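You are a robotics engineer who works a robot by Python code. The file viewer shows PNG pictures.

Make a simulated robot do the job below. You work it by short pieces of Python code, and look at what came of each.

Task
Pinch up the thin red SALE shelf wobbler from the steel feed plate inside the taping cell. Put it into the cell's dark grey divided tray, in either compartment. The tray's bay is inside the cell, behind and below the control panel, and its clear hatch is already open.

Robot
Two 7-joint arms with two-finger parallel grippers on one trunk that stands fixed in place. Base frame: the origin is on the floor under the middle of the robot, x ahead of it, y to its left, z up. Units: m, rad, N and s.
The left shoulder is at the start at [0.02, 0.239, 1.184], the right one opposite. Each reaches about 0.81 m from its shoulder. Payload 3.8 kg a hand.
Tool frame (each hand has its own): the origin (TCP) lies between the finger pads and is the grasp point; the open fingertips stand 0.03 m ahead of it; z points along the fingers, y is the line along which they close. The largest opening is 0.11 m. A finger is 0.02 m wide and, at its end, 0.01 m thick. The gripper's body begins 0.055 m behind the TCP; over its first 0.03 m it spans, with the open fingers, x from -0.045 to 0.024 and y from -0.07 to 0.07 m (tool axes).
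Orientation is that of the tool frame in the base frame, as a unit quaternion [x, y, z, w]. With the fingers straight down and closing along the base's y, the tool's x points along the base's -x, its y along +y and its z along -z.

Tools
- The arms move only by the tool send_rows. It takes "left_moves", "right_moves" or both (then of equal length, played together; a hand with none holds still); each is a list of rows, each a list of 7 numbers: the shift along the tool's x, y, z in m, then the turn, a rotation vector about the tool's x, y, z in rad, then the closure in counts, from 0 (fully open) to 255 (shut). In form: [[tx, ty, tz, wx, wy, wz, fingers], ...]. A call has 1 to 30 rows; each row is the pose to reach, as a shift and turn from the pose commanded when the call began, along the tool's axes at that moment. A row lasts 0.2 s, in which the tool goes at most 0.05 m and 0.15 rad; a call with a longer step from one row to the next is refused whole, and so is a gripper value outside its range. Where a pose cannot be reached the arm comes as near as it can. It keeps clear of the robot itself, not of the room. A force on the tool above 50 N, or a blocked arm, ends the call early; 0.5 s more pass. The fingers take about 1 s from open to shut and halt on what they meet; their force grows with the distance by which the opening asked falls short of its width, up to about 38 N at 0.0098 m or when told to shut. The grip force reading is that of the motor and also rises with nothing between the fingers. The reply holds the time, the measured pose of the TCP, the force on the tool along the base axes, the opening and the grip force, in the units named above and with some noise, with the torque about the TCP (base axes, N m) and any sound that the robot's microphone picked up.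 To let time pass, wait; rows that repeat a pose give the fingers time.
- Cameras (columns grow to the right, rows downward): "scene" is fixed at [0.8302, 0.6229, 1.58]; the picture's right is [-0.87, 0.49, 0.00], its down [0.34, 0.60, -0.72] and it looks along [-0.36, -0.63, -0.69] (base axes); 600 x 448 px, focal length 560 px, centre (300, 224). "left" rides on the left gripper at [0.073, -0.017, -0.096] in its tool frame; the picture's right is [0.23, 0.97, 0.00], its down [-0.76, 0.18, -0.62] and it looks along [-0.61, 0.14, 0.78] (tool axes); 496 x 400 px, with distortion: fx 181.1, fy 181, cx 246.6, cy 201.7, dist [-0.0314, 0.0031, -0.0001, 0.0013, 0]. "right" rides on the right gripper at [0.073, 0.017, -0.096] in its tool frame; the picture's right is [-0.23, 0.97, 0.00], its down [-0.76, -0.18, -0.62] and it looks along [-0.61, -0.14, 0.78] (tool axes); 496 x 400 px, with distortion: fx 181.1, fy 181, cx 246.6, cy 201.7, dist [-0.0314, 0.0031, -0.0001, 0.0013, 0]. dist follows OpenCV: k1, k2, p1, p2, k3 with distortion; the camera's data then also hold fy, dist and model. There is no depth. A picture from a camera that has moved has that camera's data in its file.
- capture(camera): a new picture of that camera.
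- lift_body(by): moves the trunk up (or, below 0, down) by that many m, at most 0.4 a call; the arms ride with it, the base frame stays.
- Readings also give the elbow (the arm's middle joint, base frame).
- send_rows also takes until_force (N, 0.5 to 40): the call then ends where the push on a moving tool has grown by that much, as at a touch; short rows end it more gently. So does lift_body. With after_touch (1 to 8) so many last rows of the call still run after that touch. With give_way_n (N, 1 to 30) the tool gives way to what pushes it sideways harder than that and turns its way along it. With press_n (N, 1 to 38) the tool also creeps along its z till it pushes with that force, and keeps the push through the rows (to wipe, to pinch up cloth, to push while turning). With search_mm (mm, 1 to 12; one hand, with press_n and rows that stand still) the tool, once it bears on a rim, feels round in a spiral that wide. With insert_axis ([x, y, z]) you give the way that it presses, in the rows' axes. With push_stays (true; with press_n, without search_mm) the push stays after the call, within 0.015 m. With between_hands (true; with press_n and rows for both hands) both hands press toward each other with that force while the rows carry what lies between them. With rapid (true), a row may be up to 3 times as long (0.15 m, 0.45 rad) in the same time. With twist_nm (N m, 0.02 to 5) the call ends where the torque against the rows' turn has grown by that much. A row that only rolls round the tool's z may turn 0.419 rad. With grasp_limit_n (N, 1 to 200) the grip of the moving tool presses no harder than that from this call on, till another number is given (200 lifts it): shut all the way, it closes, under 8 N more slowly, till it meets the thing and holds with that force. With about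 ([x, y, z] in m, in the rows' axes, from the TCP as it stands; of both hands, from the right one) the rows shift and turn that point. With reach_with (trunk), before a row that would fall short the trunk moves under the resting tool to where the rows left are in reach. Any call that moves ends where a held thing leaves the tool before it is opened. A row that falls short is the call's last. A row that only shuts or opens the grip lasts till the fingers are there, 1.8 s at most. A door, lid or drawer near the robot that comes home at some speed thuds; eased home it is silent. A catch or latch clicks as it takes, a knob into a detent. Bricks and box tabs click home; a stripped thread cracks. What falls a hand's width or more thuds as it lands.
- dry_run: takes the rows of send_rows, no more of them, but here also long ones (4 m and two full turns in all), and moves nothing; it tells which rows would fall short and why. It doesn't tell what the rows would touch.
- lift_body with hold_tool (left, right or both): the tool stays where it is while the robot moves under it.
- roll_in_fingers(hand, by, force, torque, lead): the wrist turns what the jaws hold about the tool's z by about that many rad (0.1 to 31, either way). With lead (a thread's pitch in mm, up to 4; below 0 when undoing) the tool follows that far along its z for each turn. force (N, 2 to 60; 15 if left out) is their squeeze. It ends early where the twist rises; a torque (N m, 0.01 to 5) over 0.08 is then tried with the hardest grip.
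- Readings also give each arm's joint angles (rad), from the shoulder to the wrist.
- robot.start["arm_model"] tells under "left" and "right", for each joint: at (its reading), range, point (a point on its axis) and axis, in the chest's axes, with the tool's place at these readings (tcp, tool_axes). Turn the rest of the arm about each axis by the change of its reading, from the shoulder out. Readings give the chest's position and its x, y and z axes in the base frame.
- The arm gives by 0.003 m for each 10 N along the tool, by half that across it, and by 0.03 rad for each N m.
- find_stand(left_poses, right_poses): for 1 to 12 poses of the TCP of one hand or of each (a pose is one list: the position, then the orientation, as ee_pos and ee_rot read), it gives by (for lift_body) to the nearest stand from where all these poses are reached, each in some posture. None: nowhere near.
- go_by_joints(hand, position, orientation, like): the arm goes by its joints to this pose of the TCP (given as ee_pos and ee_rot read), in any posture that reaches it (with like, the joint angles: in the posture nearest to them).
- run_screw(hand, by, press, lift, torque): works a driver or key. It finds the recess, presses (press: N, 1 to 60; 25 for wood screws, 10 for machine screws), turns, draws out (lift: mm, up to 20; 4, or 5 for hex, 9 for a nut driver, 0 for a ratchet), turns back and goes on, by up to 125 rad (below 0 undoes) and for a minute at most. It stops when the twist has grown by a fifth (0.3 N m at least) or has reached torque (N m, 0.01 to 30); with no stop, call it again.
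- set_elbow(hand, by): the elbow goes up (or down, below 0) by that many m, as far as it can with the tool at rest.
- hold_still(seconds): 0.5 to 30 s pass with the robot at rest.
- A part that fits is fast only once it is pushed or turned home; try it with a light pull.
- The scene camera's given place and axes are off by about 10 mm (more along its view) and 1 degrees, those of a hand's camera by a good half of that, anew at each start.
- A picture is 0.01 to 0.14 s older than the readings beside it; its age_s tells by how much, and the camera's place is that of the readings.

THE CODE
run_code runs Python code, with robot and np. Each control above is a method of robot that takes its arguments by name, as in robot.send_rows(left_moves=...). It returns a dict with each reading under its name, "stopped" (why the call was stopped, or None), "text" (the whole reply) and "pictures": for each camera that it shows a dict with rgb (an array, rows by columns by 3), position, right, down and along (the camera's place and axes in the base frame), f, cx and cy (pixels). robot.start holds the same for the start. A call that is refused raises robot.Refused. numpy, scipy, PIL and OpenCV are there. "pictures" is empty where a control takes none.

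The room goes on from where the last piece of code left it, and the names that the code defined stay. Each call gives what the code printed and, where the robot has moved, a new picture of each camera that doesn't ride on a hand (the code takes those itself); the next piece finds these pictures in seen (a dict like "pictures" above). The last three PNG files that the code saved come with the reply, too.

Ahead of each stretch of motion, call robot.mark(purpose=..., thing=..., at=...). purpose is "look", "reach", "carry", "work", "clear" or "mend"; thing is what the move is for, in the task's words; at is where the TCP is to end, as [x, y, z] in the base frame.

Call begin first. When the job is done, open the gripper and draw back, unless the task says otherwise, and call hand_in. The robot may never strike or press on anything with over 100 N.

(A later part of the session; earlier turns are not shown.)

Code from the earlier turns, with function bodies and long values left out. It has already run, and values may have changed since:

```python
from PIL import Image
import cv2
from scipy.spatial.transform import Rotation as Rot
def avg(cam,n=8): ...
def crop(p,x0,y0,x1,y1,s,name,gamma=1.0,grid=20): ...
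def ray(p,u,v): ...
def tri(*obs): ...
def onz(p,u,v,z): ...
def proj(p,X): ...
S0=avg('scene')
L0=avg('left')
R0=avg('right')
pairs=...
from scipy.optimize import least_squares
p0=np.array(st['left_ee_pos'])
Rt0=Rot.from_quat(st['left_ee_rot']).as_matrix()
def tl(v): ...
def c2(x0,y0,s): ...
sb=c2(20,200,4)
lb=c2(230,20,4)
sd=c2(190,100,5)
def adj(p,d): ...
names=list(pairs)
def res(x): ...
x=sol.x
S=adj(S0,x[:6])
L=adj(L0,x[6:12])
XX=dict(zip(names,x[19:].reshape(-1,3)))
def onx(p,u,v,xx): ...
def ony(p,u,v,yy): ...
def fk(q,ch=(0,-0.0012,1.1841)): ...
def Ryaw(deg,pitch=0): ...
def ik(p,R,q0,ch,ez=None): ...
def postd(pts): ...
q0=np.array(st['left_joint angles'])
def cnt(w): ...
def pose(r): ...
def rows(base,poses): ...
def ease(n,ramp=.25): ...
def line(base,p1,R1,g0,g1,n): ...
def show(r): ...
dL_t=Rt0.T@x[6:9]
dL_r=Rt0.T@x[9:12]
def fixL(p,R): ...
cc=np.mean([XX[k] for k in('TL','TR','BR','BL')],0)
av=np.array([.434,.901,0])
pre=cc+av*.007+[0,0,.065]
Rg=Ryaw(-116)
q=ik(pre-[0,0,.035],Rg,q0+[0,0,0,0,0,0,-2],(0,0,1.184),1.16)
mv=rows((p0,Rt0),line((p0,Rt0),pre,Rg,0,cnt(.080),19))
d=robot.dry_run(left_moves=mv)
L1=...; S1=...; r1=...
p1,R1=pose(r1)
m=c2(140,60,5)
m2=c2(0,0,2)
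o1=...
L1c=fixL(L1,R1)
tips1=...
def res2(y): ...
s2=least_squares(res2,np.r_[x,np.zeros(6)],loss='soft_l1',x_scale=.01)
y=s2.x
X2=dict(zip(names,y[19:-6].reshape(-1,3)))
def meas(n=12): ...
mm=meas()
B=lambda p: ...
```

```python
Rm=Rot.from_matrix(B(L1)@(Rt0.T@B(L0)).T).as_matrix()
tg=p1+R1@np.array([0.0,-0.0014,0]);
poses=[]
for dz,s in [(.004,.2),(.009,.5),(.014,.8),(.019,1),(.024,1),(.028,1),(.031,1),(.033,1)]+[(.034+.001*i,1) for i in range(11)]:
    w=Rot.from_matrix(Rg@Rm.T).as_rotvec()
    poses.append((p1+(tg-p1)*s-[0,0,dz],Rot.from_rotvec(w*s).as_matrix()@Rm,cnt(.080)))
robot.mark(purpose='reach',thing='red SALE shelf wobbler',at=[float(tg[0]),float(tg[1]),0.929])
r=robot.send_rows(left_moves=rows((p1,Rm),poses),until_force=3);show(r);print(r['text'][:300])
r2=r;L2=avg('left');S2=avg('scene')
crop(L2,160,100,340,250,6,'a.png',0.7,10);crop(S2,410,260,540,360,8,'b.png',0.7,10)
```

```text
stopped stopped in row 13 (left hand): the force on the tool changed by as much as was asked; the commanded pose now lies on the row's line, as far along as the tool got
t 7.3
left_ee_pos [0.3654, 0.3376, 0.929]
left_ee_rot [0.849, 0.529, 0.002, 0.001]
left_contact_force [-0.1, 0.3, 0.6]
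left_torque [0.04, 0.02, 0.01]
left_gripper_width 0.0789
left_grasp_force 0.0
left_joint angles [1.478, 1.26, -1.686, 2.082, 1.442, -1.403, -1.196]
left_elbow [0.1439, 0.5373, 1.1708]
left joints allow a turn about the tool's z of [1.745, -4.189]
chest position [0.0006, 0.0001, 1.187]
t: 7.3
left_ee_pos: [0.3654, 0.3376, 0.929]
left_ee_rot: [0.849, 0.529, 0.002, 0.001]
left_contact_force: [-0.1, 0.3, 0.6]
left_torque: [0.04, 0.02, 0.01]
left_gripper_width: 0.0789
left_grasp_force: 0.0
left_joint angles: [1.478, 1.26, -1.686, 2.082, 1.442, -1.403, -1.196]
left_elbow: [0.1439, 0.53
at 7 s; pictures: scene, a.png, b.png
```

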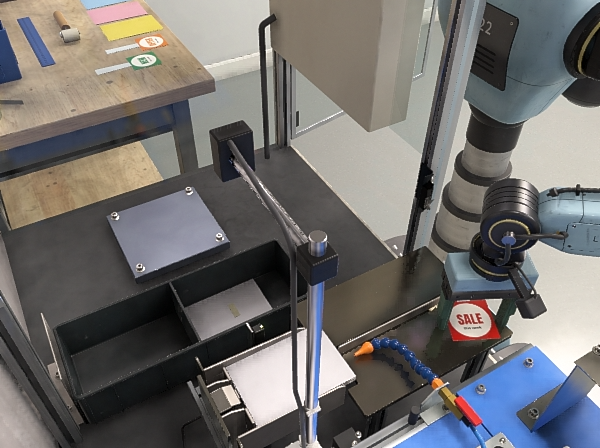

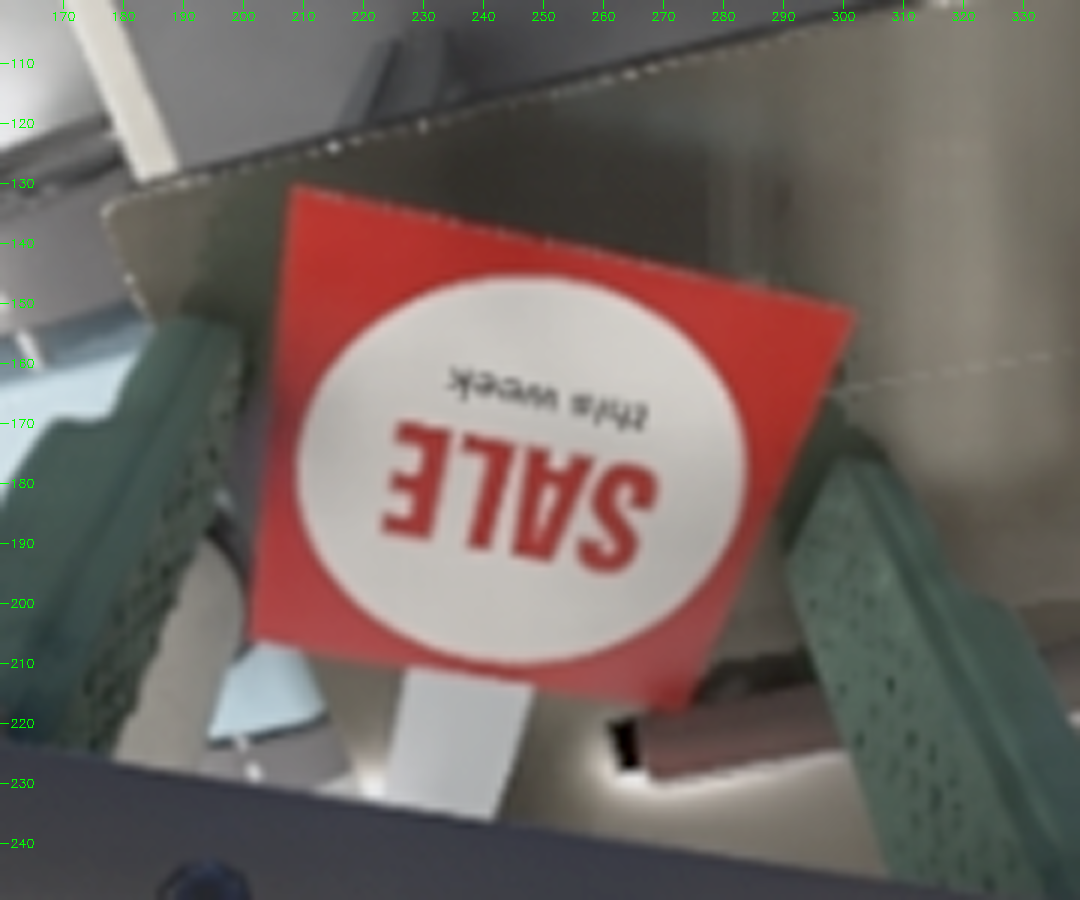

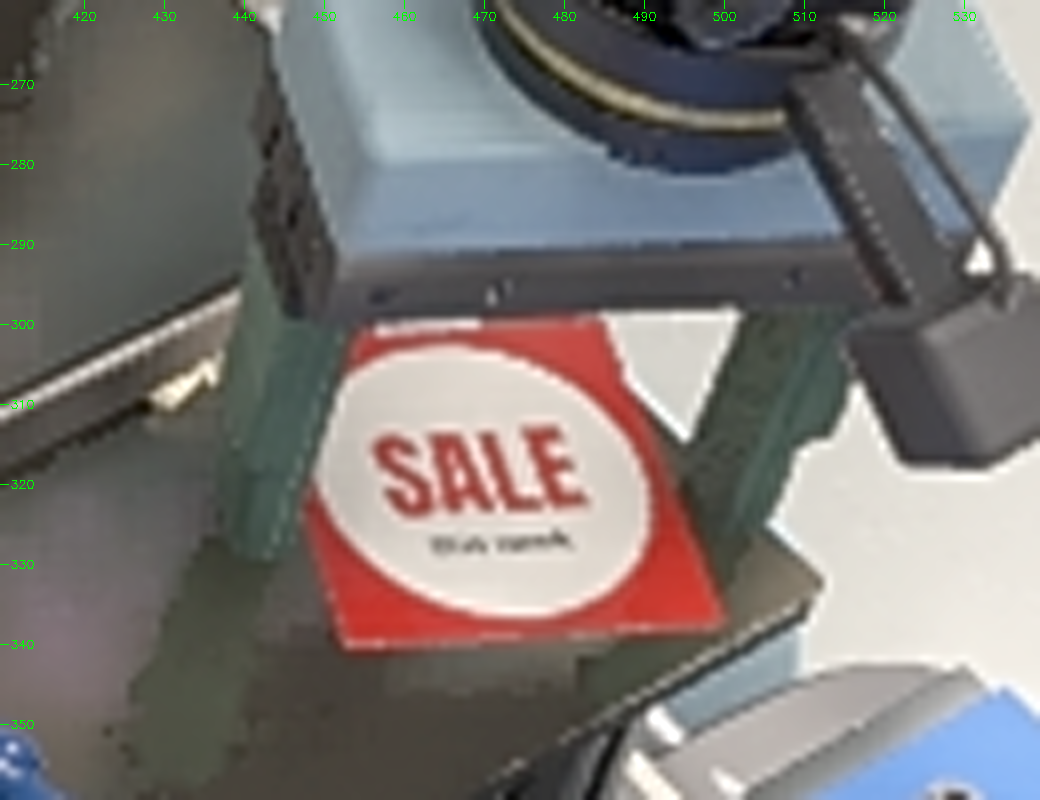

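```python
robot.mark(purpose='work',thing='red SALE shelf wobbler (pinch its edges)',at=list(map(float,r2['left_ee_pos'])))
mv=[[0,0,0,0,0,0,cnt(w)] for w in (.080,.080,.076,.072,.068,.064,.064,.064)]
r=robot.send_rows(left_moves=mv,press_n=4,grasp_limit_n=12);show(r);print(r['text'][-400:])
r3=r;L3=avg('left');S3=avg('scene')
crop(L3,160,100,340,250,6,'a.png',0.7,10);crop(S3,410,260,540,360,8,'b.png',0.7,10)
```

```text
stopped None
t 9.2
left_ee_pos [0.3645, 0.3404, 0.9298]
left_ee_rot [0.849, 0.529, 0.001, 0.001]
left_contact_force [-1.9, 0.5, 2.4]
left_mean force [-0.95, 0.65, 3.61]
left_torque [0.09, 0.15, 0.0]
left_gripper_width 0.0693
left_grasp_force 10.3
left_joint angles [1.477, 1.26, -1.684, 2.079, 1.445, -1.407, -1.197]
left_elbow [0.1439, 0.5373, 1.1708]
left joints allow a turn about the tool's z of [1.745, -4.189]
chest position [0.0003, 0.0001, 1.187]
 [0.02, 0.0, -0.03]
right_gripper_width: 0.1099
right_grasp_force: 0.0
right_joint angles: [0.01, 1.599, 0.321, 1.669, 1.634, -1.897, 0.112]
right_elbow: [0.0478, -0.5603, 1.2059]
left joints allow a turn about the tool's z of: [1.745, -4.189]
trunk travel left (down, up): [-0.284, 0.286]
chest position: [0.0003, 0.0001, 1.187]
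chest axes: [[1.0, 0.0, 0.0003], [0.0, 1.0, 0.0], [-0.0003, 0.0, 1.0]]
at 9 s; pictures: scene, a.png, b.png
```

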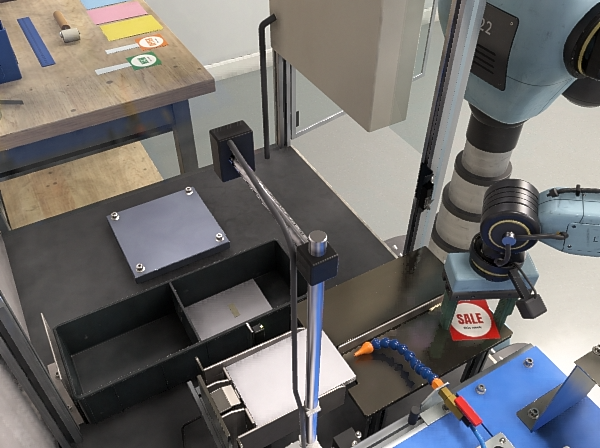

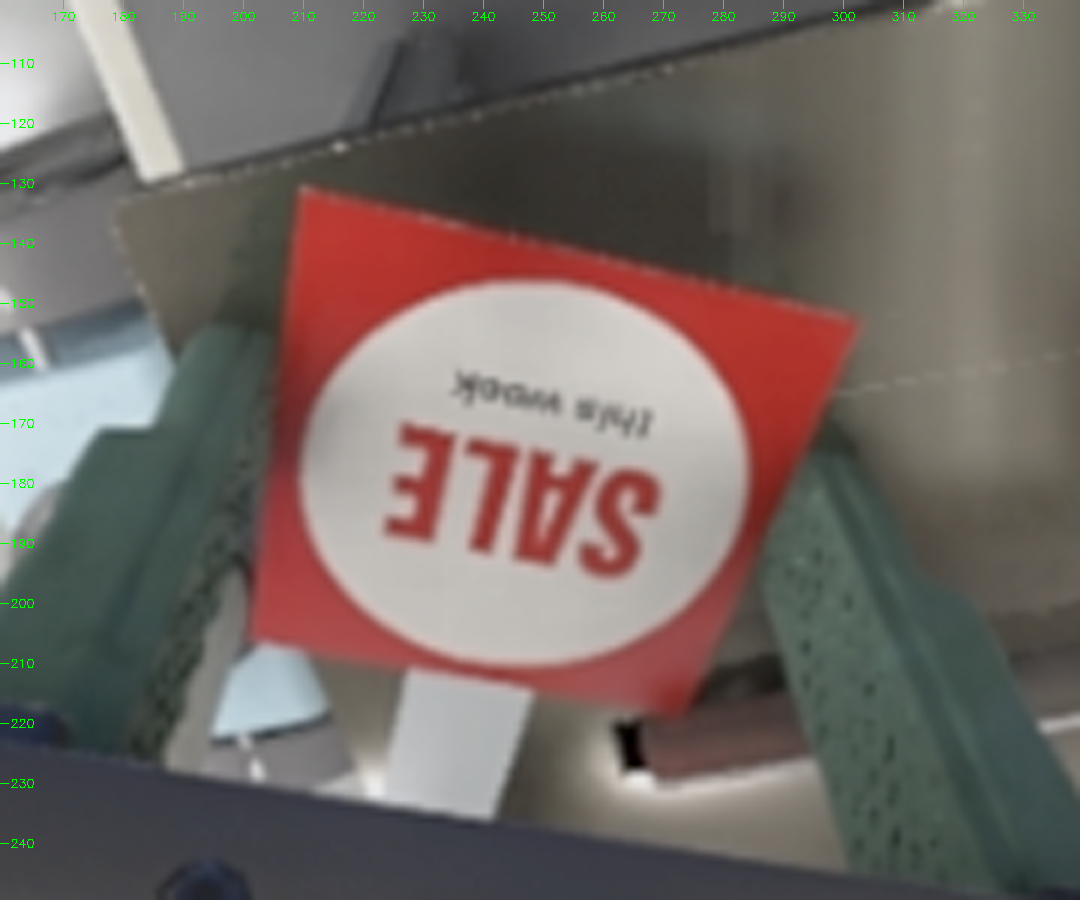

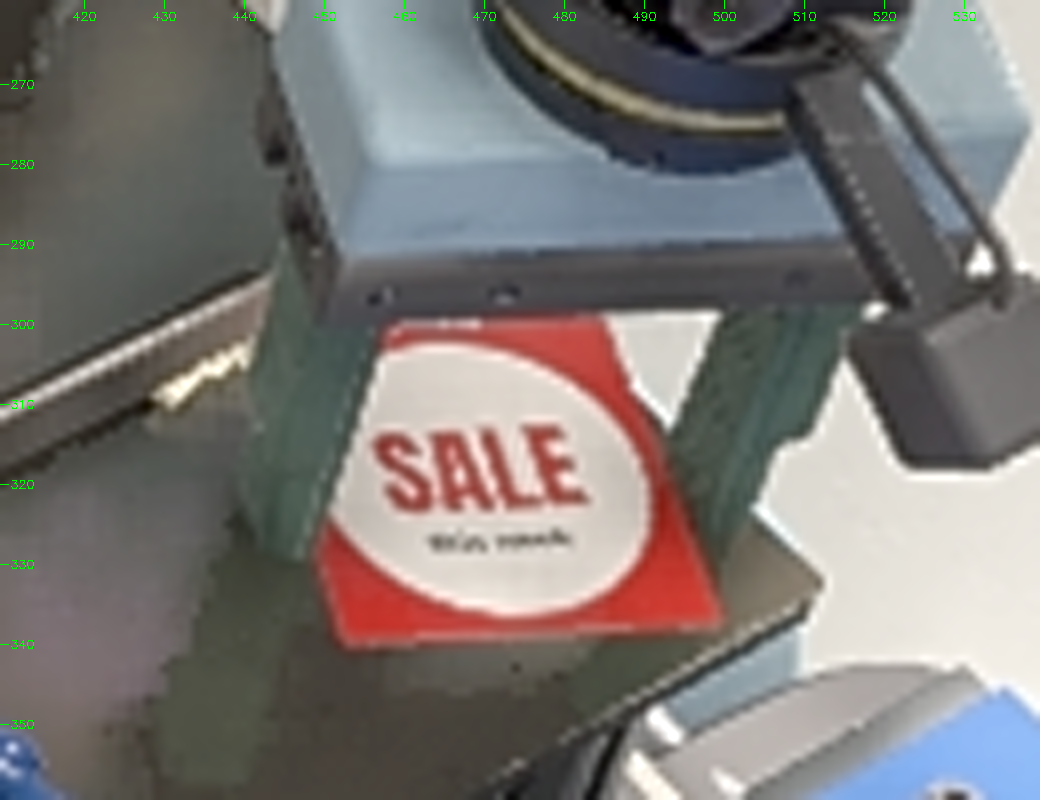

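```python
def campose(Lp):
    R=Rot.from_matrix(B(Lp)@(Rt0.T@B(L0)).T).as_matrix()
    return Lp['position']-R@(Rt0.T@(L0['position']-p0)),R
b3=campose(L3);print(b3)
G=cnt(.064)
up=b3[0]+[0.004,-0.002,0.05]
poses=[(b3[0]+np.array([.004*s**3,-.002*s**3,.05*s]),b3[1],G) for s in ease(7,.5)]
robot.mark(purpose='carry',thing='red SALE shelf wobbler',at=list(map(float,up)))
r=robot.send_rows(left_moves=rows(b3,poses));show(r)
r4=r;L4=avg('left');S4=avg('scene')
crop(L4,160,100,340,250,6,'a.png',0.7,10);crop(S4,410,230,560,360,7,'b.png',0.7,10)
```

```text
(array([0.36449577, 0.33965998, 0.93082634]), array([[ 4.43025496e-01,  8.96507519e-01,  1.63634055e-03],
       [ 8.96508120e-01, -4.43026893e-01,  6.02322650e-04],
       [ 1.26492965e-03,  1.20014830e-03, -9.99998480e-01]]))
stopped None
t 10.9
left_ee_pos [0.3691, 0.3388, 0.9786]
left_ee_rot [0.849, 0.528, 0.001, 0.004]
left_contact_force [-0.2, -0.5, 0.1]
left_torque [0.02, -0.02, 0.0]
left_gripper_width 0.0693
left_grasp_force 10.0
left_joint angles [1.55, 1.269, -1.609, 2.093, 1.534, -1.515, -1.203]
left_elbow [0.1459, 0.5386, 1.1842]
left joints allow a turn about the tool's z of [1.745, -4.189]
chest position [0.0006, 0.0001, 1.187]
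at 11 s; pictures: scene, a.png, b.png
```

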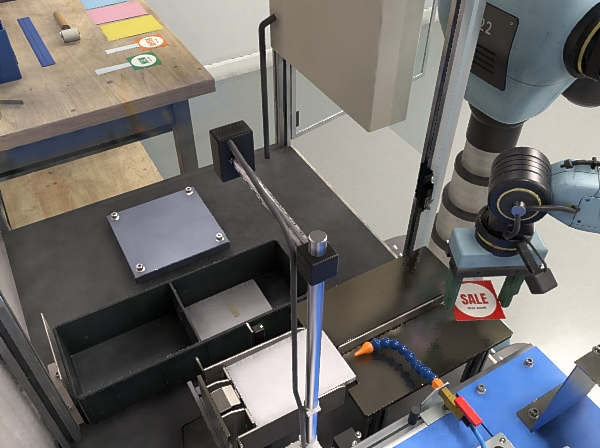

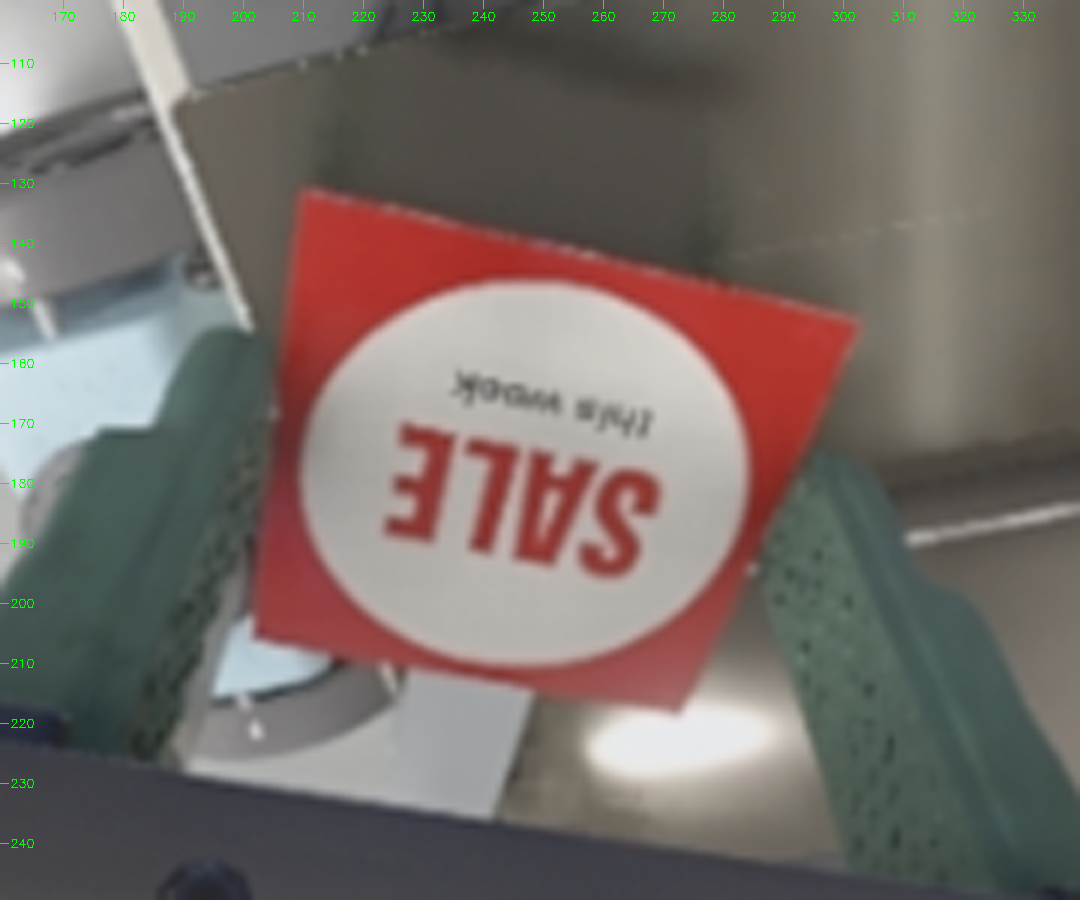

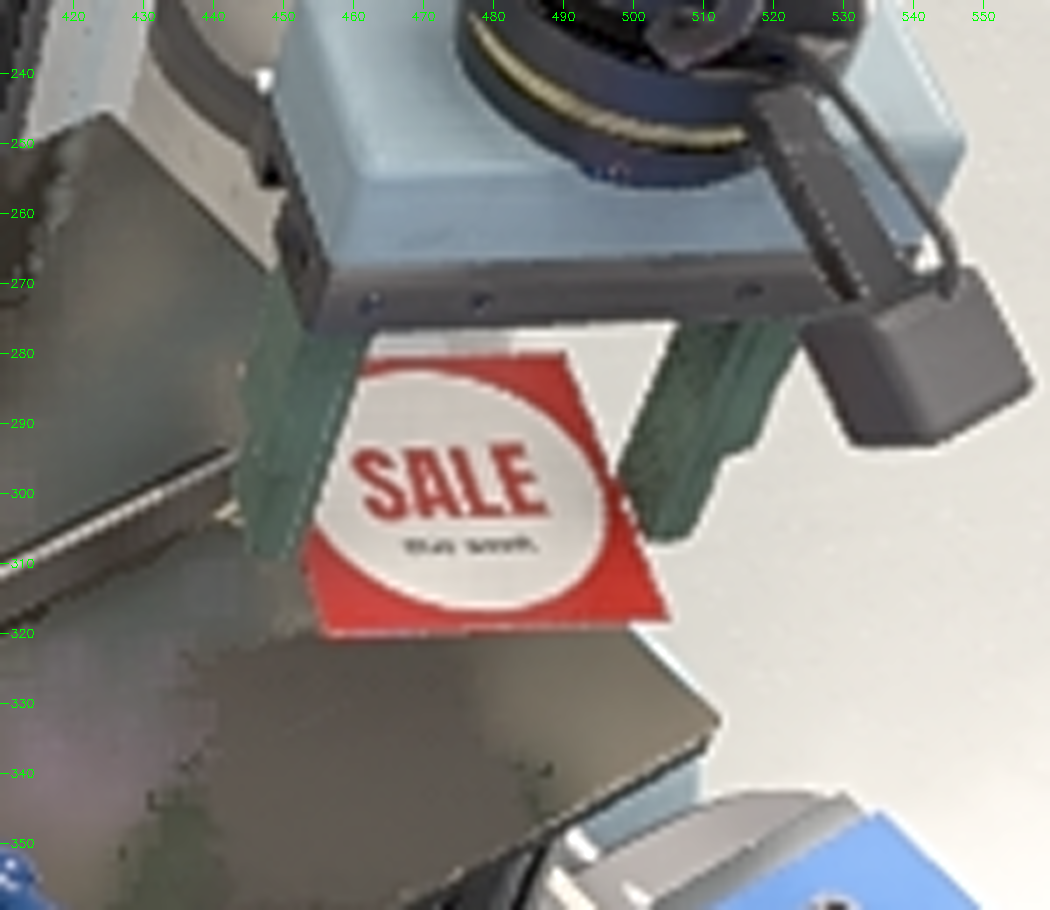

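```python
def sim(q,poses,ch):
    q=np.array(q,float);out=[]
    for p,R,_ in poses:
        for it in range(12):
            a,b,pts,ax=fk(q,ch)
            J=np.vstack([np.cross(ax,a-pts).T,ax.T]);e=np.r_[p-a,Rot.from_matrix(R@b.T).as_rotvec()]
            q=q+np.linalg.pinv(J)@e*.5
        pts=fk(q,ch)[2];out.append((q.copy(),pts[3],postd(pts)))
    return out
ch=(0,0,1.187)
o=sim(q0,line((p0,Rt0),pre,Rg,0,0,19),ch);print('check',o[-1],r1['left_elbow'])
b4=campose(L4)
over=np.array([.562,.062,.955])
ps=line(b4,over,Ryaw(0),G,G,22)
for (p,R,g),s in zip(ps,ease(22)): p[2]=b4[0][2]+(over[2]-b4[0][2])*s**4
o=sim(r4['left_joint angles'],ps,ch)
for a,pp in list(zip(o,ps))[::3]: print(pp[0].round(3),a[0].round(2),a[1].round(3),round(a[2],3))
for dz in (0,.06):
    b=(over-[0,0,dz],Ryaw(0));o2=sim(o[-1][0],line(b,[.562,.062,.795],Ryaw(0),G,G,8),(0,0,1.187-dz))
    print(dz,o2[-1])
print(robot.dry_run(left_moves=rows(b4,ps))['text'])
```

```text
check (array([ 1.51591984,  1.27008838, -1.60630911,  2.0932009 ,  1.51275061,
       -1.50272736, -1.19912837]), array([0.14352407, 0.53797644, 1.17921167]), np.float64(0.19808922020156036)) [0.1471, 0.5367, 1.1794]
[0.368 0.337 0.979] [ 1.55  1.27 -1.61  2.1   1.53 -1.52 -1.19] [0.145 0.538 1.183] 0.197
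[0.384 0.315 0.979] [ 1.55  1.18 -1.61  2.06  1.54 -1.52 -0.97] [0.171 0.525 1.183] 0.181
[0.418 0.267 0.979] [ 1.55  1.   -1.6   1.95  1.54 -1.52 -0.55] [0.22  0.493 1.182] 0.159
[0.453 0.217 0.978] [ 1.55  0.8  -1.6   1.8   1.54 -1.53 -0.14] [0.265 0.45  1.18 ] 0.153
[0.488 0.167 0.975] [ 1.54  0.61 -1.59  1.61  1.54 -1.53  0.22] [0.301 0.4   1.178] 0.149
[0.523 0.117 0.969] [ 1.53  0.42 -1.59  1.37  1.54 -1.53  0.55] [0.327 0.342 1.173] 0.139
[0.552 0.076 0.959] [ 1.51  0.24 -1.59  1.11  1.53 -1.51  0.78] [0.34  0.285 1.167] 0.117
[0.562 0.062 0.955] [ 1.5   0.17 -1.59  1.01  1.53 -1.51  0.84] [0.342 0.264 1.165] 0.106
0 (array([ 1.24603023,  0.02492386, -1.66717627,  0.67291579,  1.44279731,
       -1.25434366,  0.68432829]), array([0.32526177, 0.21736173, 1.08125929]), np.float64(0.0646951057410553))
0.06 (array([ 1.34693139,  0.10941608, -1.64712289,  0.86773122,  1.46337972,
       -1.35122457,  0.77878401]), array([0.33513721, 0.24465109, 1.05297479]), np.float64(0.0895552794957987))
every row is in reach
at 11 s; pictures: scene
```

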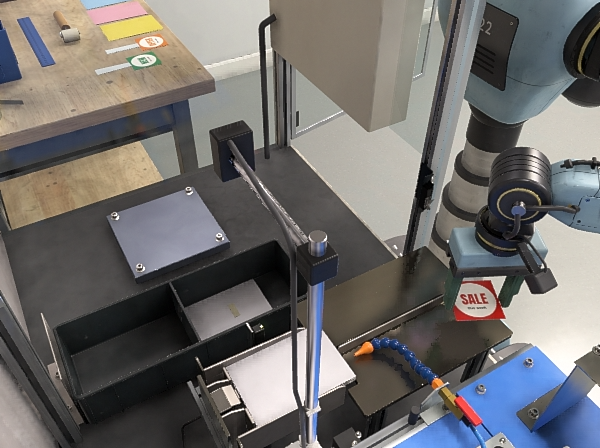

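```python
S=adj(S0,y[:6]);L=adj(L0,y[6:12]);dL_t=Rt0.T@y[6:9];dL_r=Rt0.T@y[9:12]
crop(L0,170,160,300,260,8,'a.png',0.6,10)
a=np.array(Image.open('a.png'))
for yy in (.35,.37,.39,.41,.43,.46):
    top=ony(S,*sd(639,680),yy);base=ony(S,*sb(1165,968),yy);clip=ony(S,313,410,yy);hd=onx(S,234,152,top[0]);hb=onx(S,*sd(165,408),top[0]+.012)
    print(yy,'top',top,'base',base,'head',hd,'dia',round(18.5/560*np.linalg.norm(top-S['position']),4),proj(L,base).round(1),proj(L,clip).round(1))
    u=proj(L,base)[0];cv2.circle(a,(int((u[0]-170+.5)*8),int((u[1]-160+.5)*8)),4,(255,0,0),-1)
Image.fromarray(a).save('a.png')
crop(L4,0,0,496,400,2,'b.png',0.6,50)
crop(R0,400,200,496,330,8,'c.png',0.6,20)
```

```text
0.35 top [0.648 0.35  1.234] base [0.6467 0.35   0.8291] head [0.648  0.1735 1.2107] dia 0.0163 [[211.8 179. ]] [[206.7 196.2]]
0.37 top [0.6608 0.37   1.2578] base [0.6596 0.37   0.8807] head [0.6608 0.2055 1.2361] dia 0.0152 [[215.7 194. ]] [[211.3 213.2]]
0.39 top [0.6737 0.39   1.2817] base [0.6726 0.39   0.9322] head [0.6737 0.2377 1.2617] dia 0.0141 [[220.1 210.8]] [[216.5 232.2]]
0.41 top [0.6865 0.41   1.3056] base [0.6855 0.41   0.9837] head [0.6865 0.2697 1.2871] dia 0.013 [[225.1 230. ]] [[222.3 253.7]]
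0.43 top [0.6993 0.43   1.3295] base [0.6984 0.43   1.0352] head [0.6993 0.3017 1.3125] dia 0.0118 [[230.9 251.9]] [[229. 278.]]
0.46 top [0.7185 0.46   1.3653] base [0.7177 0.46   1.1125] head [0.7185 0.3497 1.3507] dia 0.0102 [[241.4 291.2]] [[241. 321.]]
at 11 s; pictures: a.png, b.png, c.png
```

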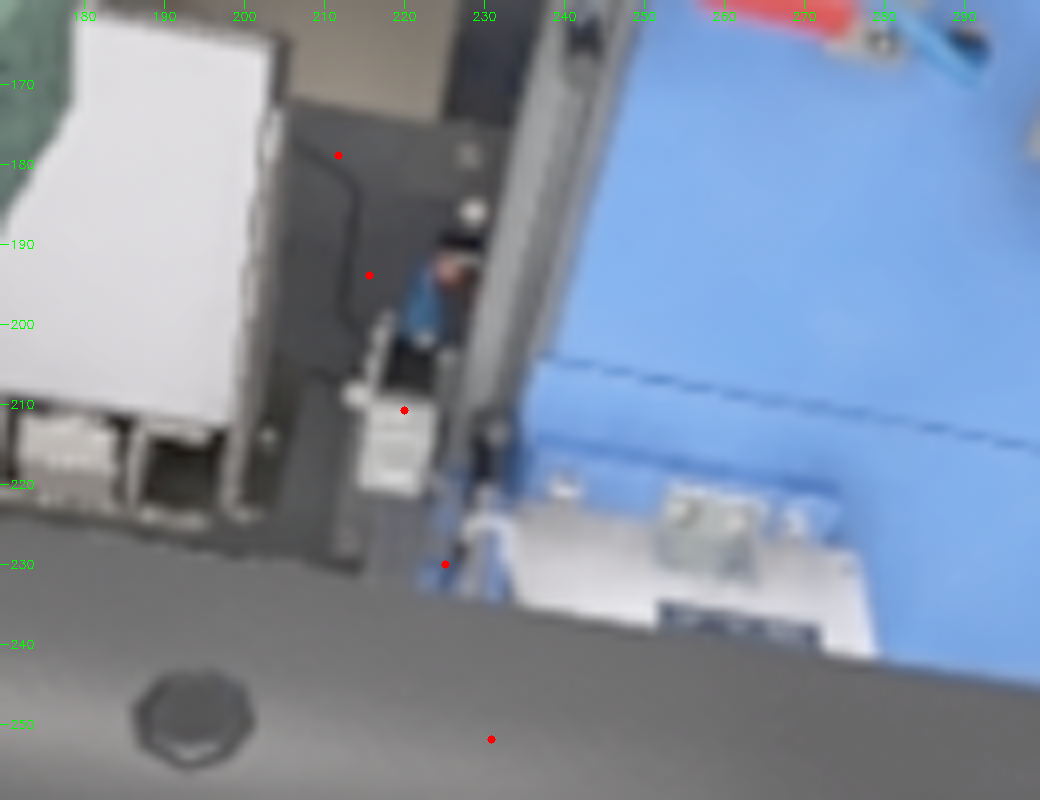

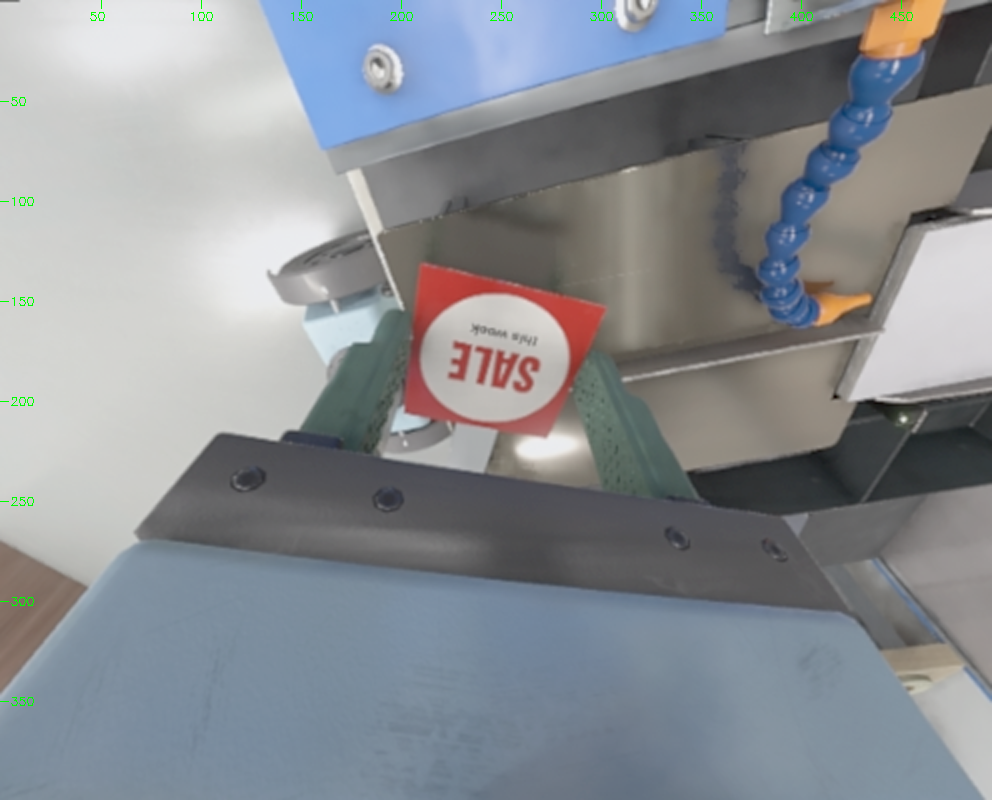

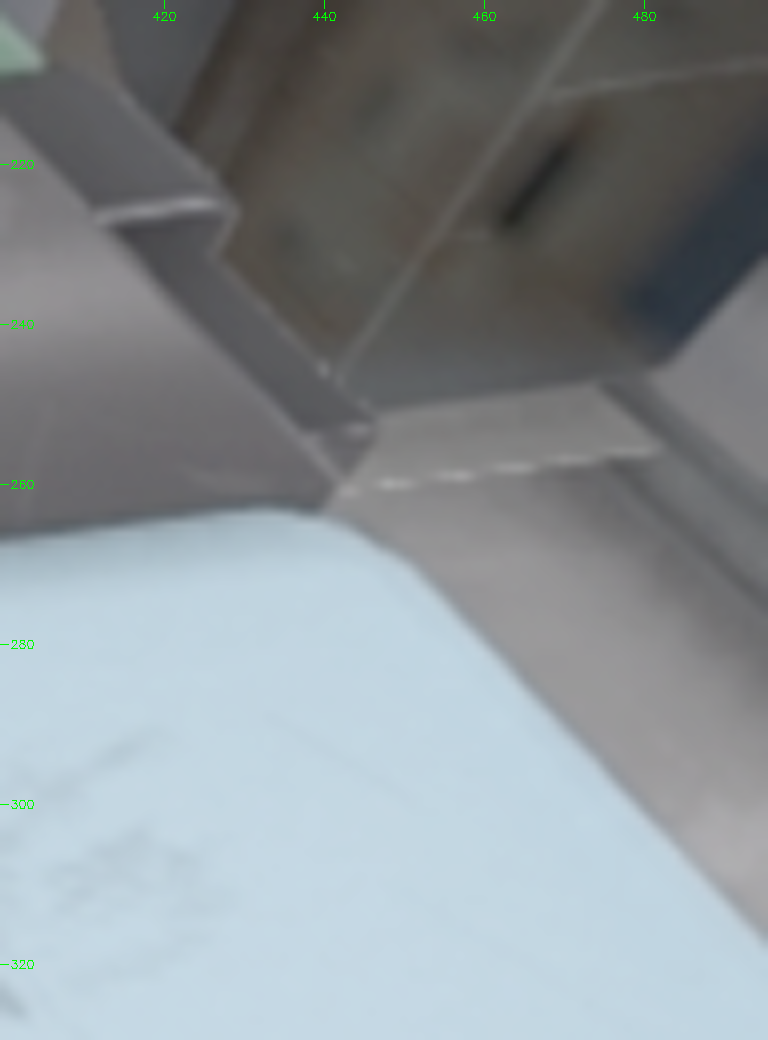

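```python
robot.mark(purpose='carry',thing='red SALE shelf wobbler',at=list(map(float,over)))
r=robot.send_rows(left_moves=rows(b4,ps));show(r)
r5=r;L5=avg('left');S5=avg('scene');R5=avg('right')
crop(L5,0,0,496,400,2,'a.png',0.6,50);crop(L5,130,50,370,260,5,'b.png',0.55,10);crop(S5,150,0,600,380,2,'c.png',0.7,50)
```

```text
stopped None
t 15.7
left_ee_pos [0.567, 0.0605, 0.9534]
left_ee_rot [0.0, 1.0, -0.003, -0.004]
left_contact_force [0.1, 0.1, 0.3]
left_torque [0.0, -0.01, 0.01]
left_gripper_width 0.0693
left_grasp_force 9.6
left_joint angles [1.499, 0.157, -1.58, 0.976, 1.532, -1.515, 0.82]
left_elbow [0.3443, 0.256, 1.1605]
left joints allow a turn about the tool's z of [3.84, -2.094]
chest position [-0.0007, -0.0002, 1.1852]
at 16 s; pictures: scene, a.png, b.png, c.png
```

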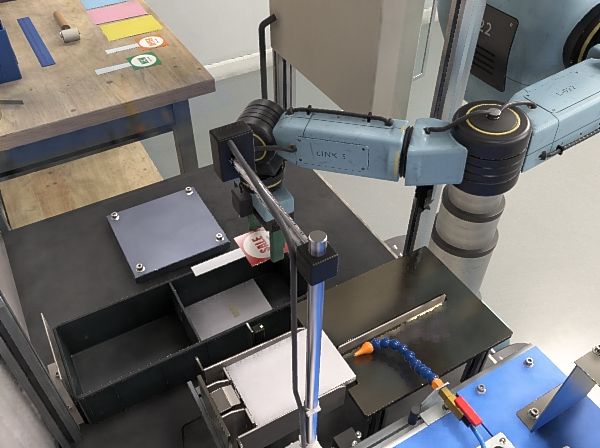

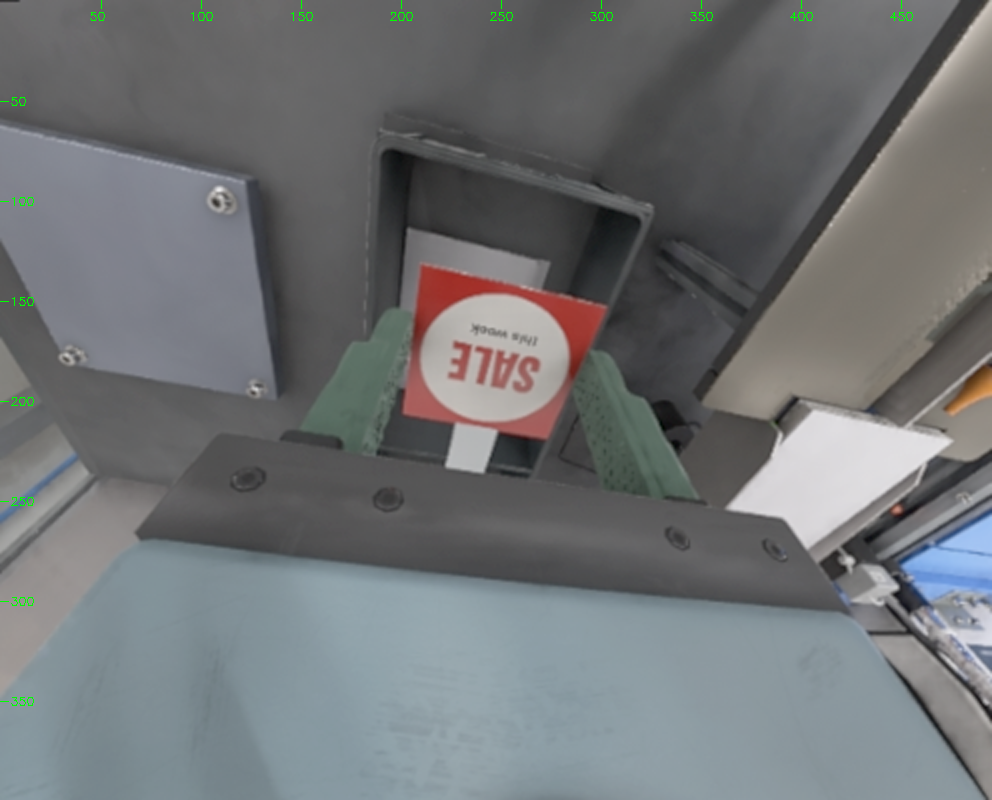

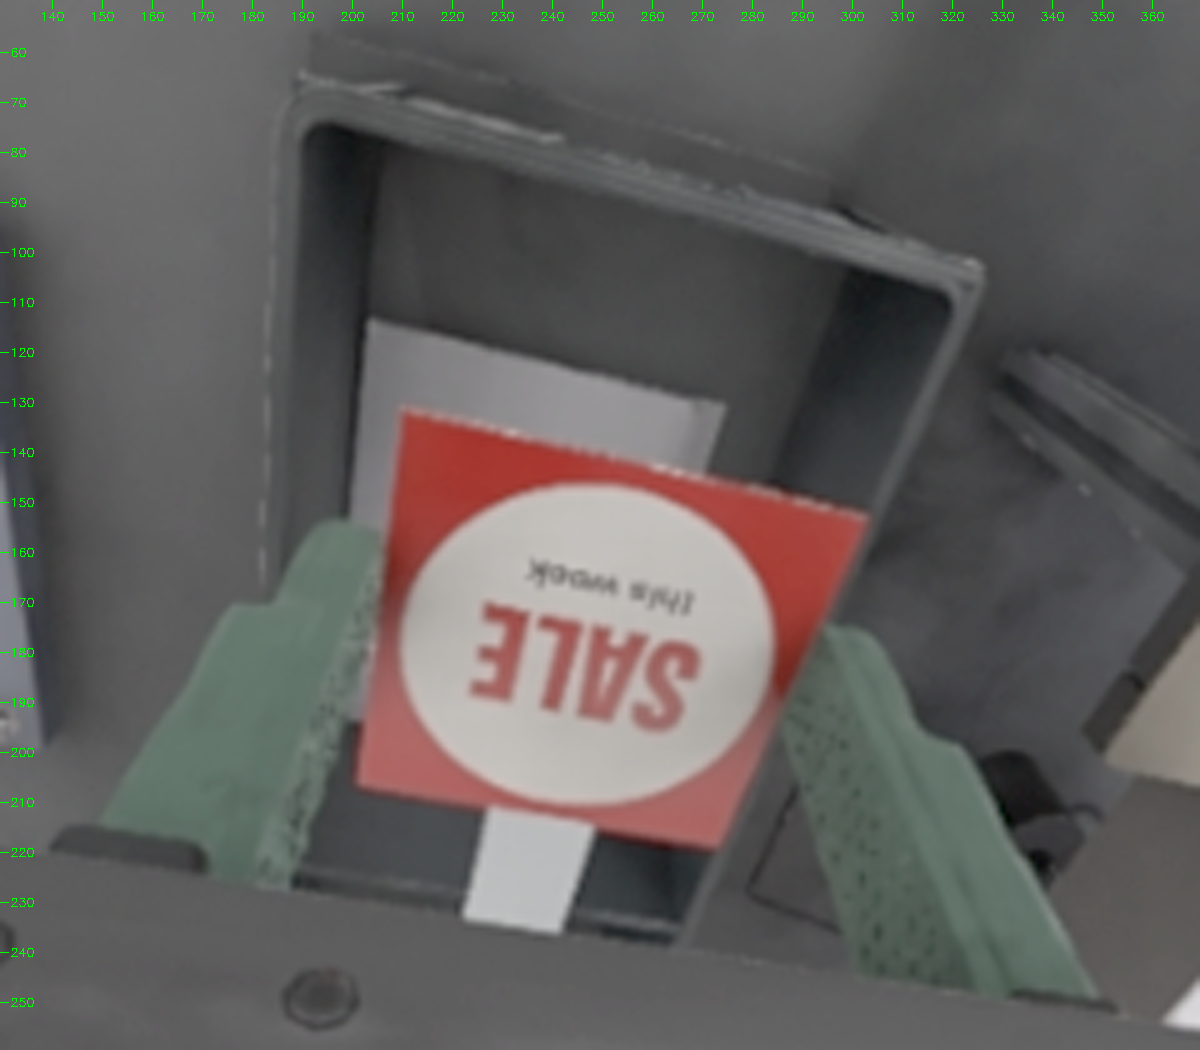

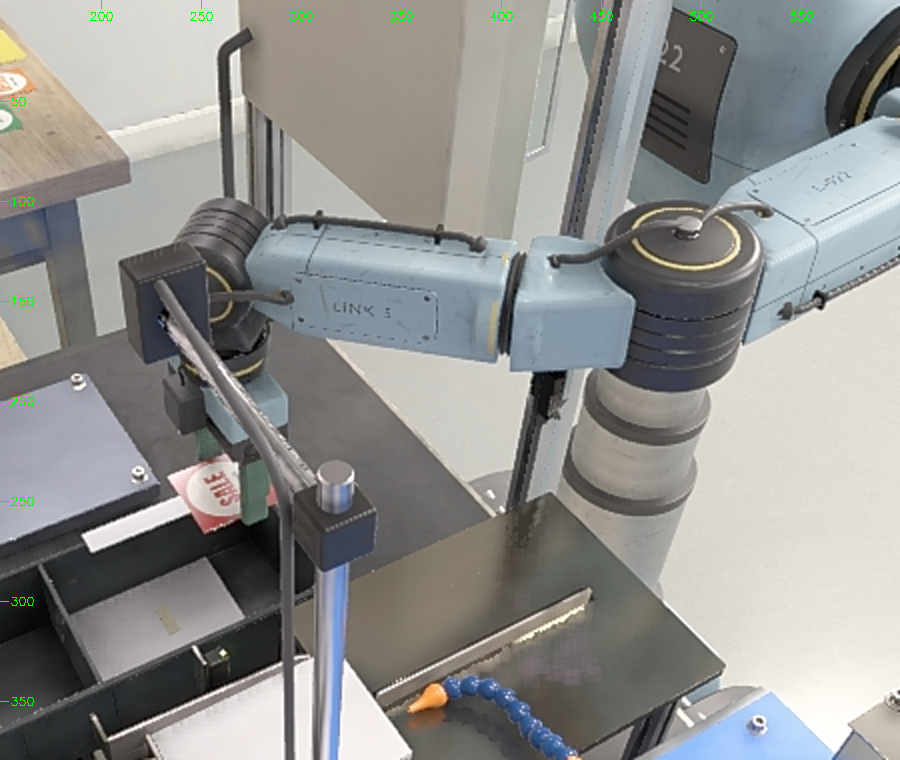

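```python
b5=campose(L5);print(b5)
L5c=fixL(L5,b5[1]);m5=c2(130,50,5)
o5={'scr1':m2(220,199),'scr2':m2(255,388),'scr3':m2(68,356),'bp1':m2(248,177),'paper':m5(370,318)}
for k,uv in o5.items(): print(k,X2[k].round(4),onz(L5c,*uv,X2[k][2]),tri((L5c,*uv),(L,*pairs[k][1]),(S,*pairs[k][0])))
for n,u in [('in FR',(303,117)),('in FL',(962,290)),('in R side',(291,550)),('in L side',(862,500)),('div R',(292,878)),('div L',(680,922))]: print(n,onz(L5c,*m5(*u),.84))
for n,u in [('floor FL',(852,268)),('floor FR',(386,142)),('paper L',(727,403)),('paper far',(352,722))]: print(n,onz(L5c,*m5(*u),.762))
print('stem tip',onz(S,193,270.5,b5[0][2]-.03))
# latch by its mirror image in the plate
def mir(p):
    q=dict(p);F=np.array([1,1,-1.]);q['position']=p['position']*F+[0,0,2*.899]
    for k in('right','down','along'):q[k]=p[k]*F
    return q
crop(S0,390,150,450,285,8,'a.png',0.5,10);crop(L0,110,0,160,30,16,'b.png',0.6,10)
print(tri((S,427,207),(L,132,8)))
o,d=ray(L,137,12);print([(o+d*(yy-o[1])/d[1]).round(3) for yy in (.15,.16,.17,.18)])
o,d=ray(L,123,6);print([(o+d*(yy-o[1])/d[1]).round(3) for yy in (.15,.16,.17,.18)])
for u in [(432,180),(431,207),(416,195),(421,162)]: print(u,[onx(S,*u,xx) for xx in (.31,.32,.33)])
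```

```text
(array([0.56483818, 0.06082819, 0.95463952]), array([[-0.99996148,  0.00323695, -0.00815814],
       [ 0.00326934,  0.99998682, -0.00395936],
       [ 0.00814521, -0.00398588, -0.99995888]]))
scr1 [ 0.5737 -0.1409  0.7691] [ 0.5728 -0.1363  0.7691] (array([ 0.5734, -0.1369,  0.772 ]), [0.0023, 0.0016, 0.0011])
scr2 [ 0.741  -0.1409  0.769 ] [ 0.7395 -0.1375  0.769 ] (array([ 0.7406, -0.1396,  0.7689]), [0.0017, 0.0004, 0.0016])
scr3 [ 0.741  -0.3112  0.769 ] [ 0.7414 -0.3081  0.769 ] (array([ 0.741 , -0.3096,  0.7694]), [0.0014, 0.0012, 0.0004])
bp1 [ 0.5574 -0.1256  0.7551] [ 0.5575 -0.1223  0.7551] (array([ 0.5569, -0.1248,  0.7539]), [0.002, 0.0017, 0.002])
paper [ 0.5628 -0.0082  0.7632] [ 0.5643 -0.0055  0.7632] (array([ 0.5632, -0.0056,  0.7666]), [0.0008, 0.0013, 0.0006])
in FR [ 0.5121 -0.0088  0.84  ]
in FL [0.5112 0.1303 0.84  ]
in R side [ 0.6047 -0.0071  0.84  ]
in L side [0.5598 0.1282 0.84  ]
div R [ 0.7229 -0.0028  0.84  ]
div L [0.7139 0.1283 0.84  ]
floor FL [0.5197 0.1283 0.762 ]
floor FR [ 0.5195 -0.0057  0.762 ]
paper L [0.5642 0.1053 0.762 ]
paper far [7.135e-01 5.000e-04 7.620e-01]
stem tip [0.69   0.0605 0.9246]
(array([0.3447, 0.2205, 1.0035]), [0.0282, 0.0282])
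[array([0.323, 0.15 , 0.774]), array([0.324, 0.16 , 0.796]), array([0.326, 0.17 , 0.818]), array([0.327, 0.18 , 0.84 ])]
[array([0.323, 0.15 , 0.827]), array([0.325, 0.16 , 0.847]), array([0.326, 0.17 , 0.866]), array([0.328, 0.18 , 0.886])]
(432, 180) [array([0.31  , 0.1534, 1.0182]), array([0.32  , 0.1627, 1.029 ]), array([0.33  , 0.172 , 1.0397])]
(431, 207) [array([0.31  , 0.1637, 0.9686]), array([0.32  , 0.1728, 0.9803]), array([0.33  , 0.1819, 0.992 ])]
(416, 195) [array([0.31  , 0.1254, 0.9656]), array([0.32  , 0.1352, 0.9773]), array([0.33  , 0.1451, 0.9891])]
(421, 162) [array([0.31  , 0.1222, 1.0332]), array([0.32  , 0.1321, 1.0436]), array([0.33  , 0.142 , 1.0541])]
at 16 s; pictures: a.png, b.png
```

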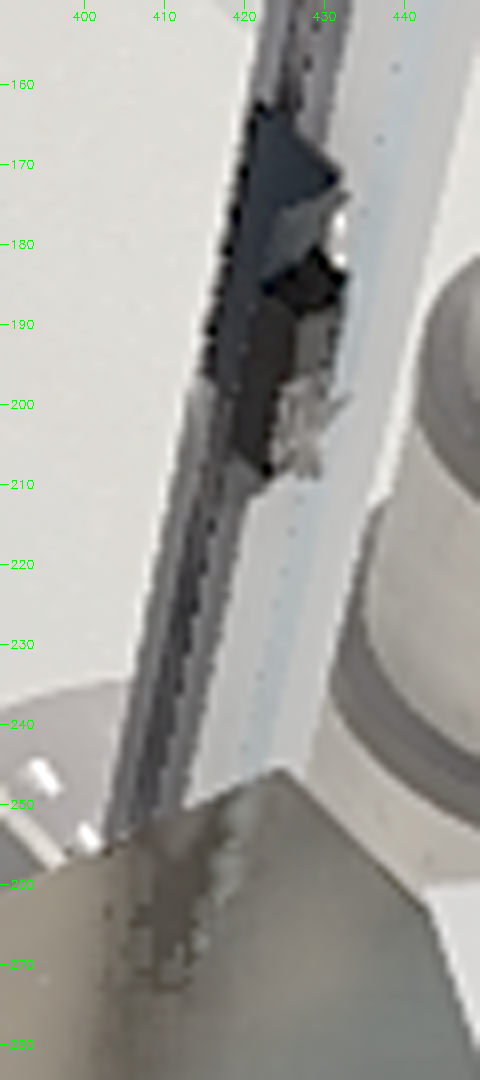

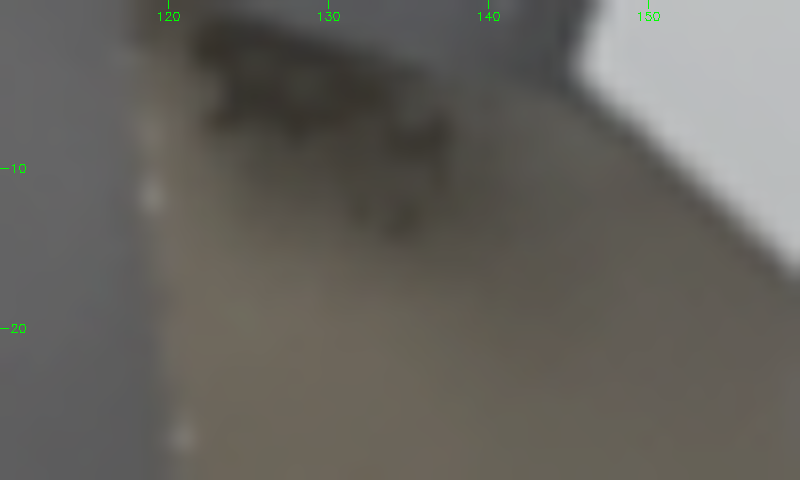

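```python
q5=np.array(r5['left_joint angles']);a5,B5,pts5,_=fk(q5,r5['chest position']);print(a5,pts5[3],r5['left_elbow'])
off=a5-b5[0]
def latchd(e):
    dxy=np.linalg.norm(np.maximum(np.abs(e[:2]-[.32,.15])-[.01,.032],0))-.052;dz=e[2]-.045-1.05
    return round(dxy,3),round(dz,3)
for dz in (0,.04,.06):
  for pitch in (0,5,8,12):
    R=Ryaw(0,pitch);tip=np.array([.556,.061,.765+.0285*np.sin(np.radians(pitch))]);p=tip-R[:,2]*.03
    o2=sim(q5,line((a5-[0,0,dz],B5),p+off,R,G,G,8),(0,0,1.185-dz))
    print(dz,pitch,o2[-1][1].round(3),round(min(a[2] for a in o2)-.052,3),latchd(o2[-1][1]))
```

```text
[0.56431216 0.06152988 0.95350298] [0.34152573 0.25976273 1.16178872] [0.3443, 0.256, 1.1605]
0 0 [0.326 0.228 1.079] 0.02 (np.float64(-0.006), np.float64(-0.016))
0 5 [0.327 0.252 1.082] 0.035 (np.float64(0.018), np.float64(-0.013))
0 8 [0.327 0.263 1.084] 0.039 (np.float64(0.029), np.float64(-0.011))
0 12 [0.326 0.275 1.086] 0.042 (np.float64(0.041), np.float64(-0.009))
0.04 0 [0.332 0.246 1.06 ] 0.036 (np.float64(0.012), np.float64(-0.035))
0.04 5 [0.332 0.266 1.063] 0.046 (np.float64(0.032), np.float64(-0.032))
0.04 8 [0.332 0.276 1.065] 0.048 (np.float64(0.042), np.float64(-0.03))
0.04 12 [0.331 0.287 1.067] 0.049 (np.float64(0.053), np.float64(-0.028))
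0.06 0 [0.335 0.252 1.051] 0.042 (np.float64(0.018), np.float64(-0.044))
0.06 5 [0.334 0.271 1.054] 0.05 (np.float64(0.037), np.float64(-0.041))
0.06 8 [0.333 0.281 1.055] 0.052 (np.float64(0.047), np.float64(-0.04))
0.06 12 [0.332 0.291 1.057] 0.052 (np.float64(0.057), np.float64(-0.038))
at 16 s; pictures: none, as the robot has not moved
```

```python
Rp=Ryaw(0,10)
tip0=b5[0]+b5[1][:,2]*.03;tip1=np.array([.557,.061,.786])
w=Rot.from_matrix(Rp@b5[1].T).as_rotvec();ps=[]
for s in ease(11,.4):
    k=1-(1-s)**2;R=Rot.from_rotvec(w*k).as_matrix()@b5[1]
    t=tip0+(tip1-tip0)*[k,k,s];ps.append((t-R[:,2]*.03,R,G))
o2=sim(q5,[(p+off,R,g) for p,R,g in ps],(0,0,1.185));print([round(a[2]-.052,3) for a in o2],o2[-1][1])
robot.mark(purpose='carry',thing='red SALE shelf wobbler',at=list(map(float,ps[-1][0])))
r=robot.send_rows(left_moves=rows(b5,ps));show(r)
r6=r;L6=avg('left');S6=avg('scene');b6=campose(L6);print(b6,b6[0]+b6[1][:,2]*.03)
crop(L6,0,0,496,400,2,'a.png',0.6,50);crop(S6,150,130,520,370,3,'c.png',0.6,50)
```

```text
[np.float64(0.052), np.float64(0.054), np.float64(0.056), np.float64(0.056), np.float64(0.056), np.float64(0.054), np.float64(0.051), np.float64(0.048), np.float64(0.046), np.float64(0.045), np.float64(0.044)] [0.32850406 0.2738919  1.09324339]
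stopped None
t 18.4
left_ee_pos [0.5527, 0.0625, 0.8151]
left_ee_rot [-0.005, 0.996, 0.0, 0.089]
left_contact_force [0.2, -0.8, 0.5]
left_torque [0.02, 0.02, -0.05]
left_gripper_width 0.0693
left_grasp_force 9.8
left_joint angles [1.3, 0.197, -1.733, 1.096, 1.267, -1.161, 1.005]
left_elbow [0.3287, 0.2729, 1.0962]
left joints allow a turn about the tool's z of [4.014, -2.094]
chest position [-0.0001, 0.0008, 1.1871]
(array([0.55260997, 0.06139254, 0.81584922]), array([[-9.84191976e-01, -6.01362692e-03,  1.77002799e-01],
       [-5.90163912e-03,  9.99981913e-01,  1.15914716e-03],
       [-1.77006568e-01,  9.62166869e-05, -9.84209665e-01]])) [0.55792006 0.06142731 0.78632293]
at 18 s; pictures: scene, a.png, c.png
```

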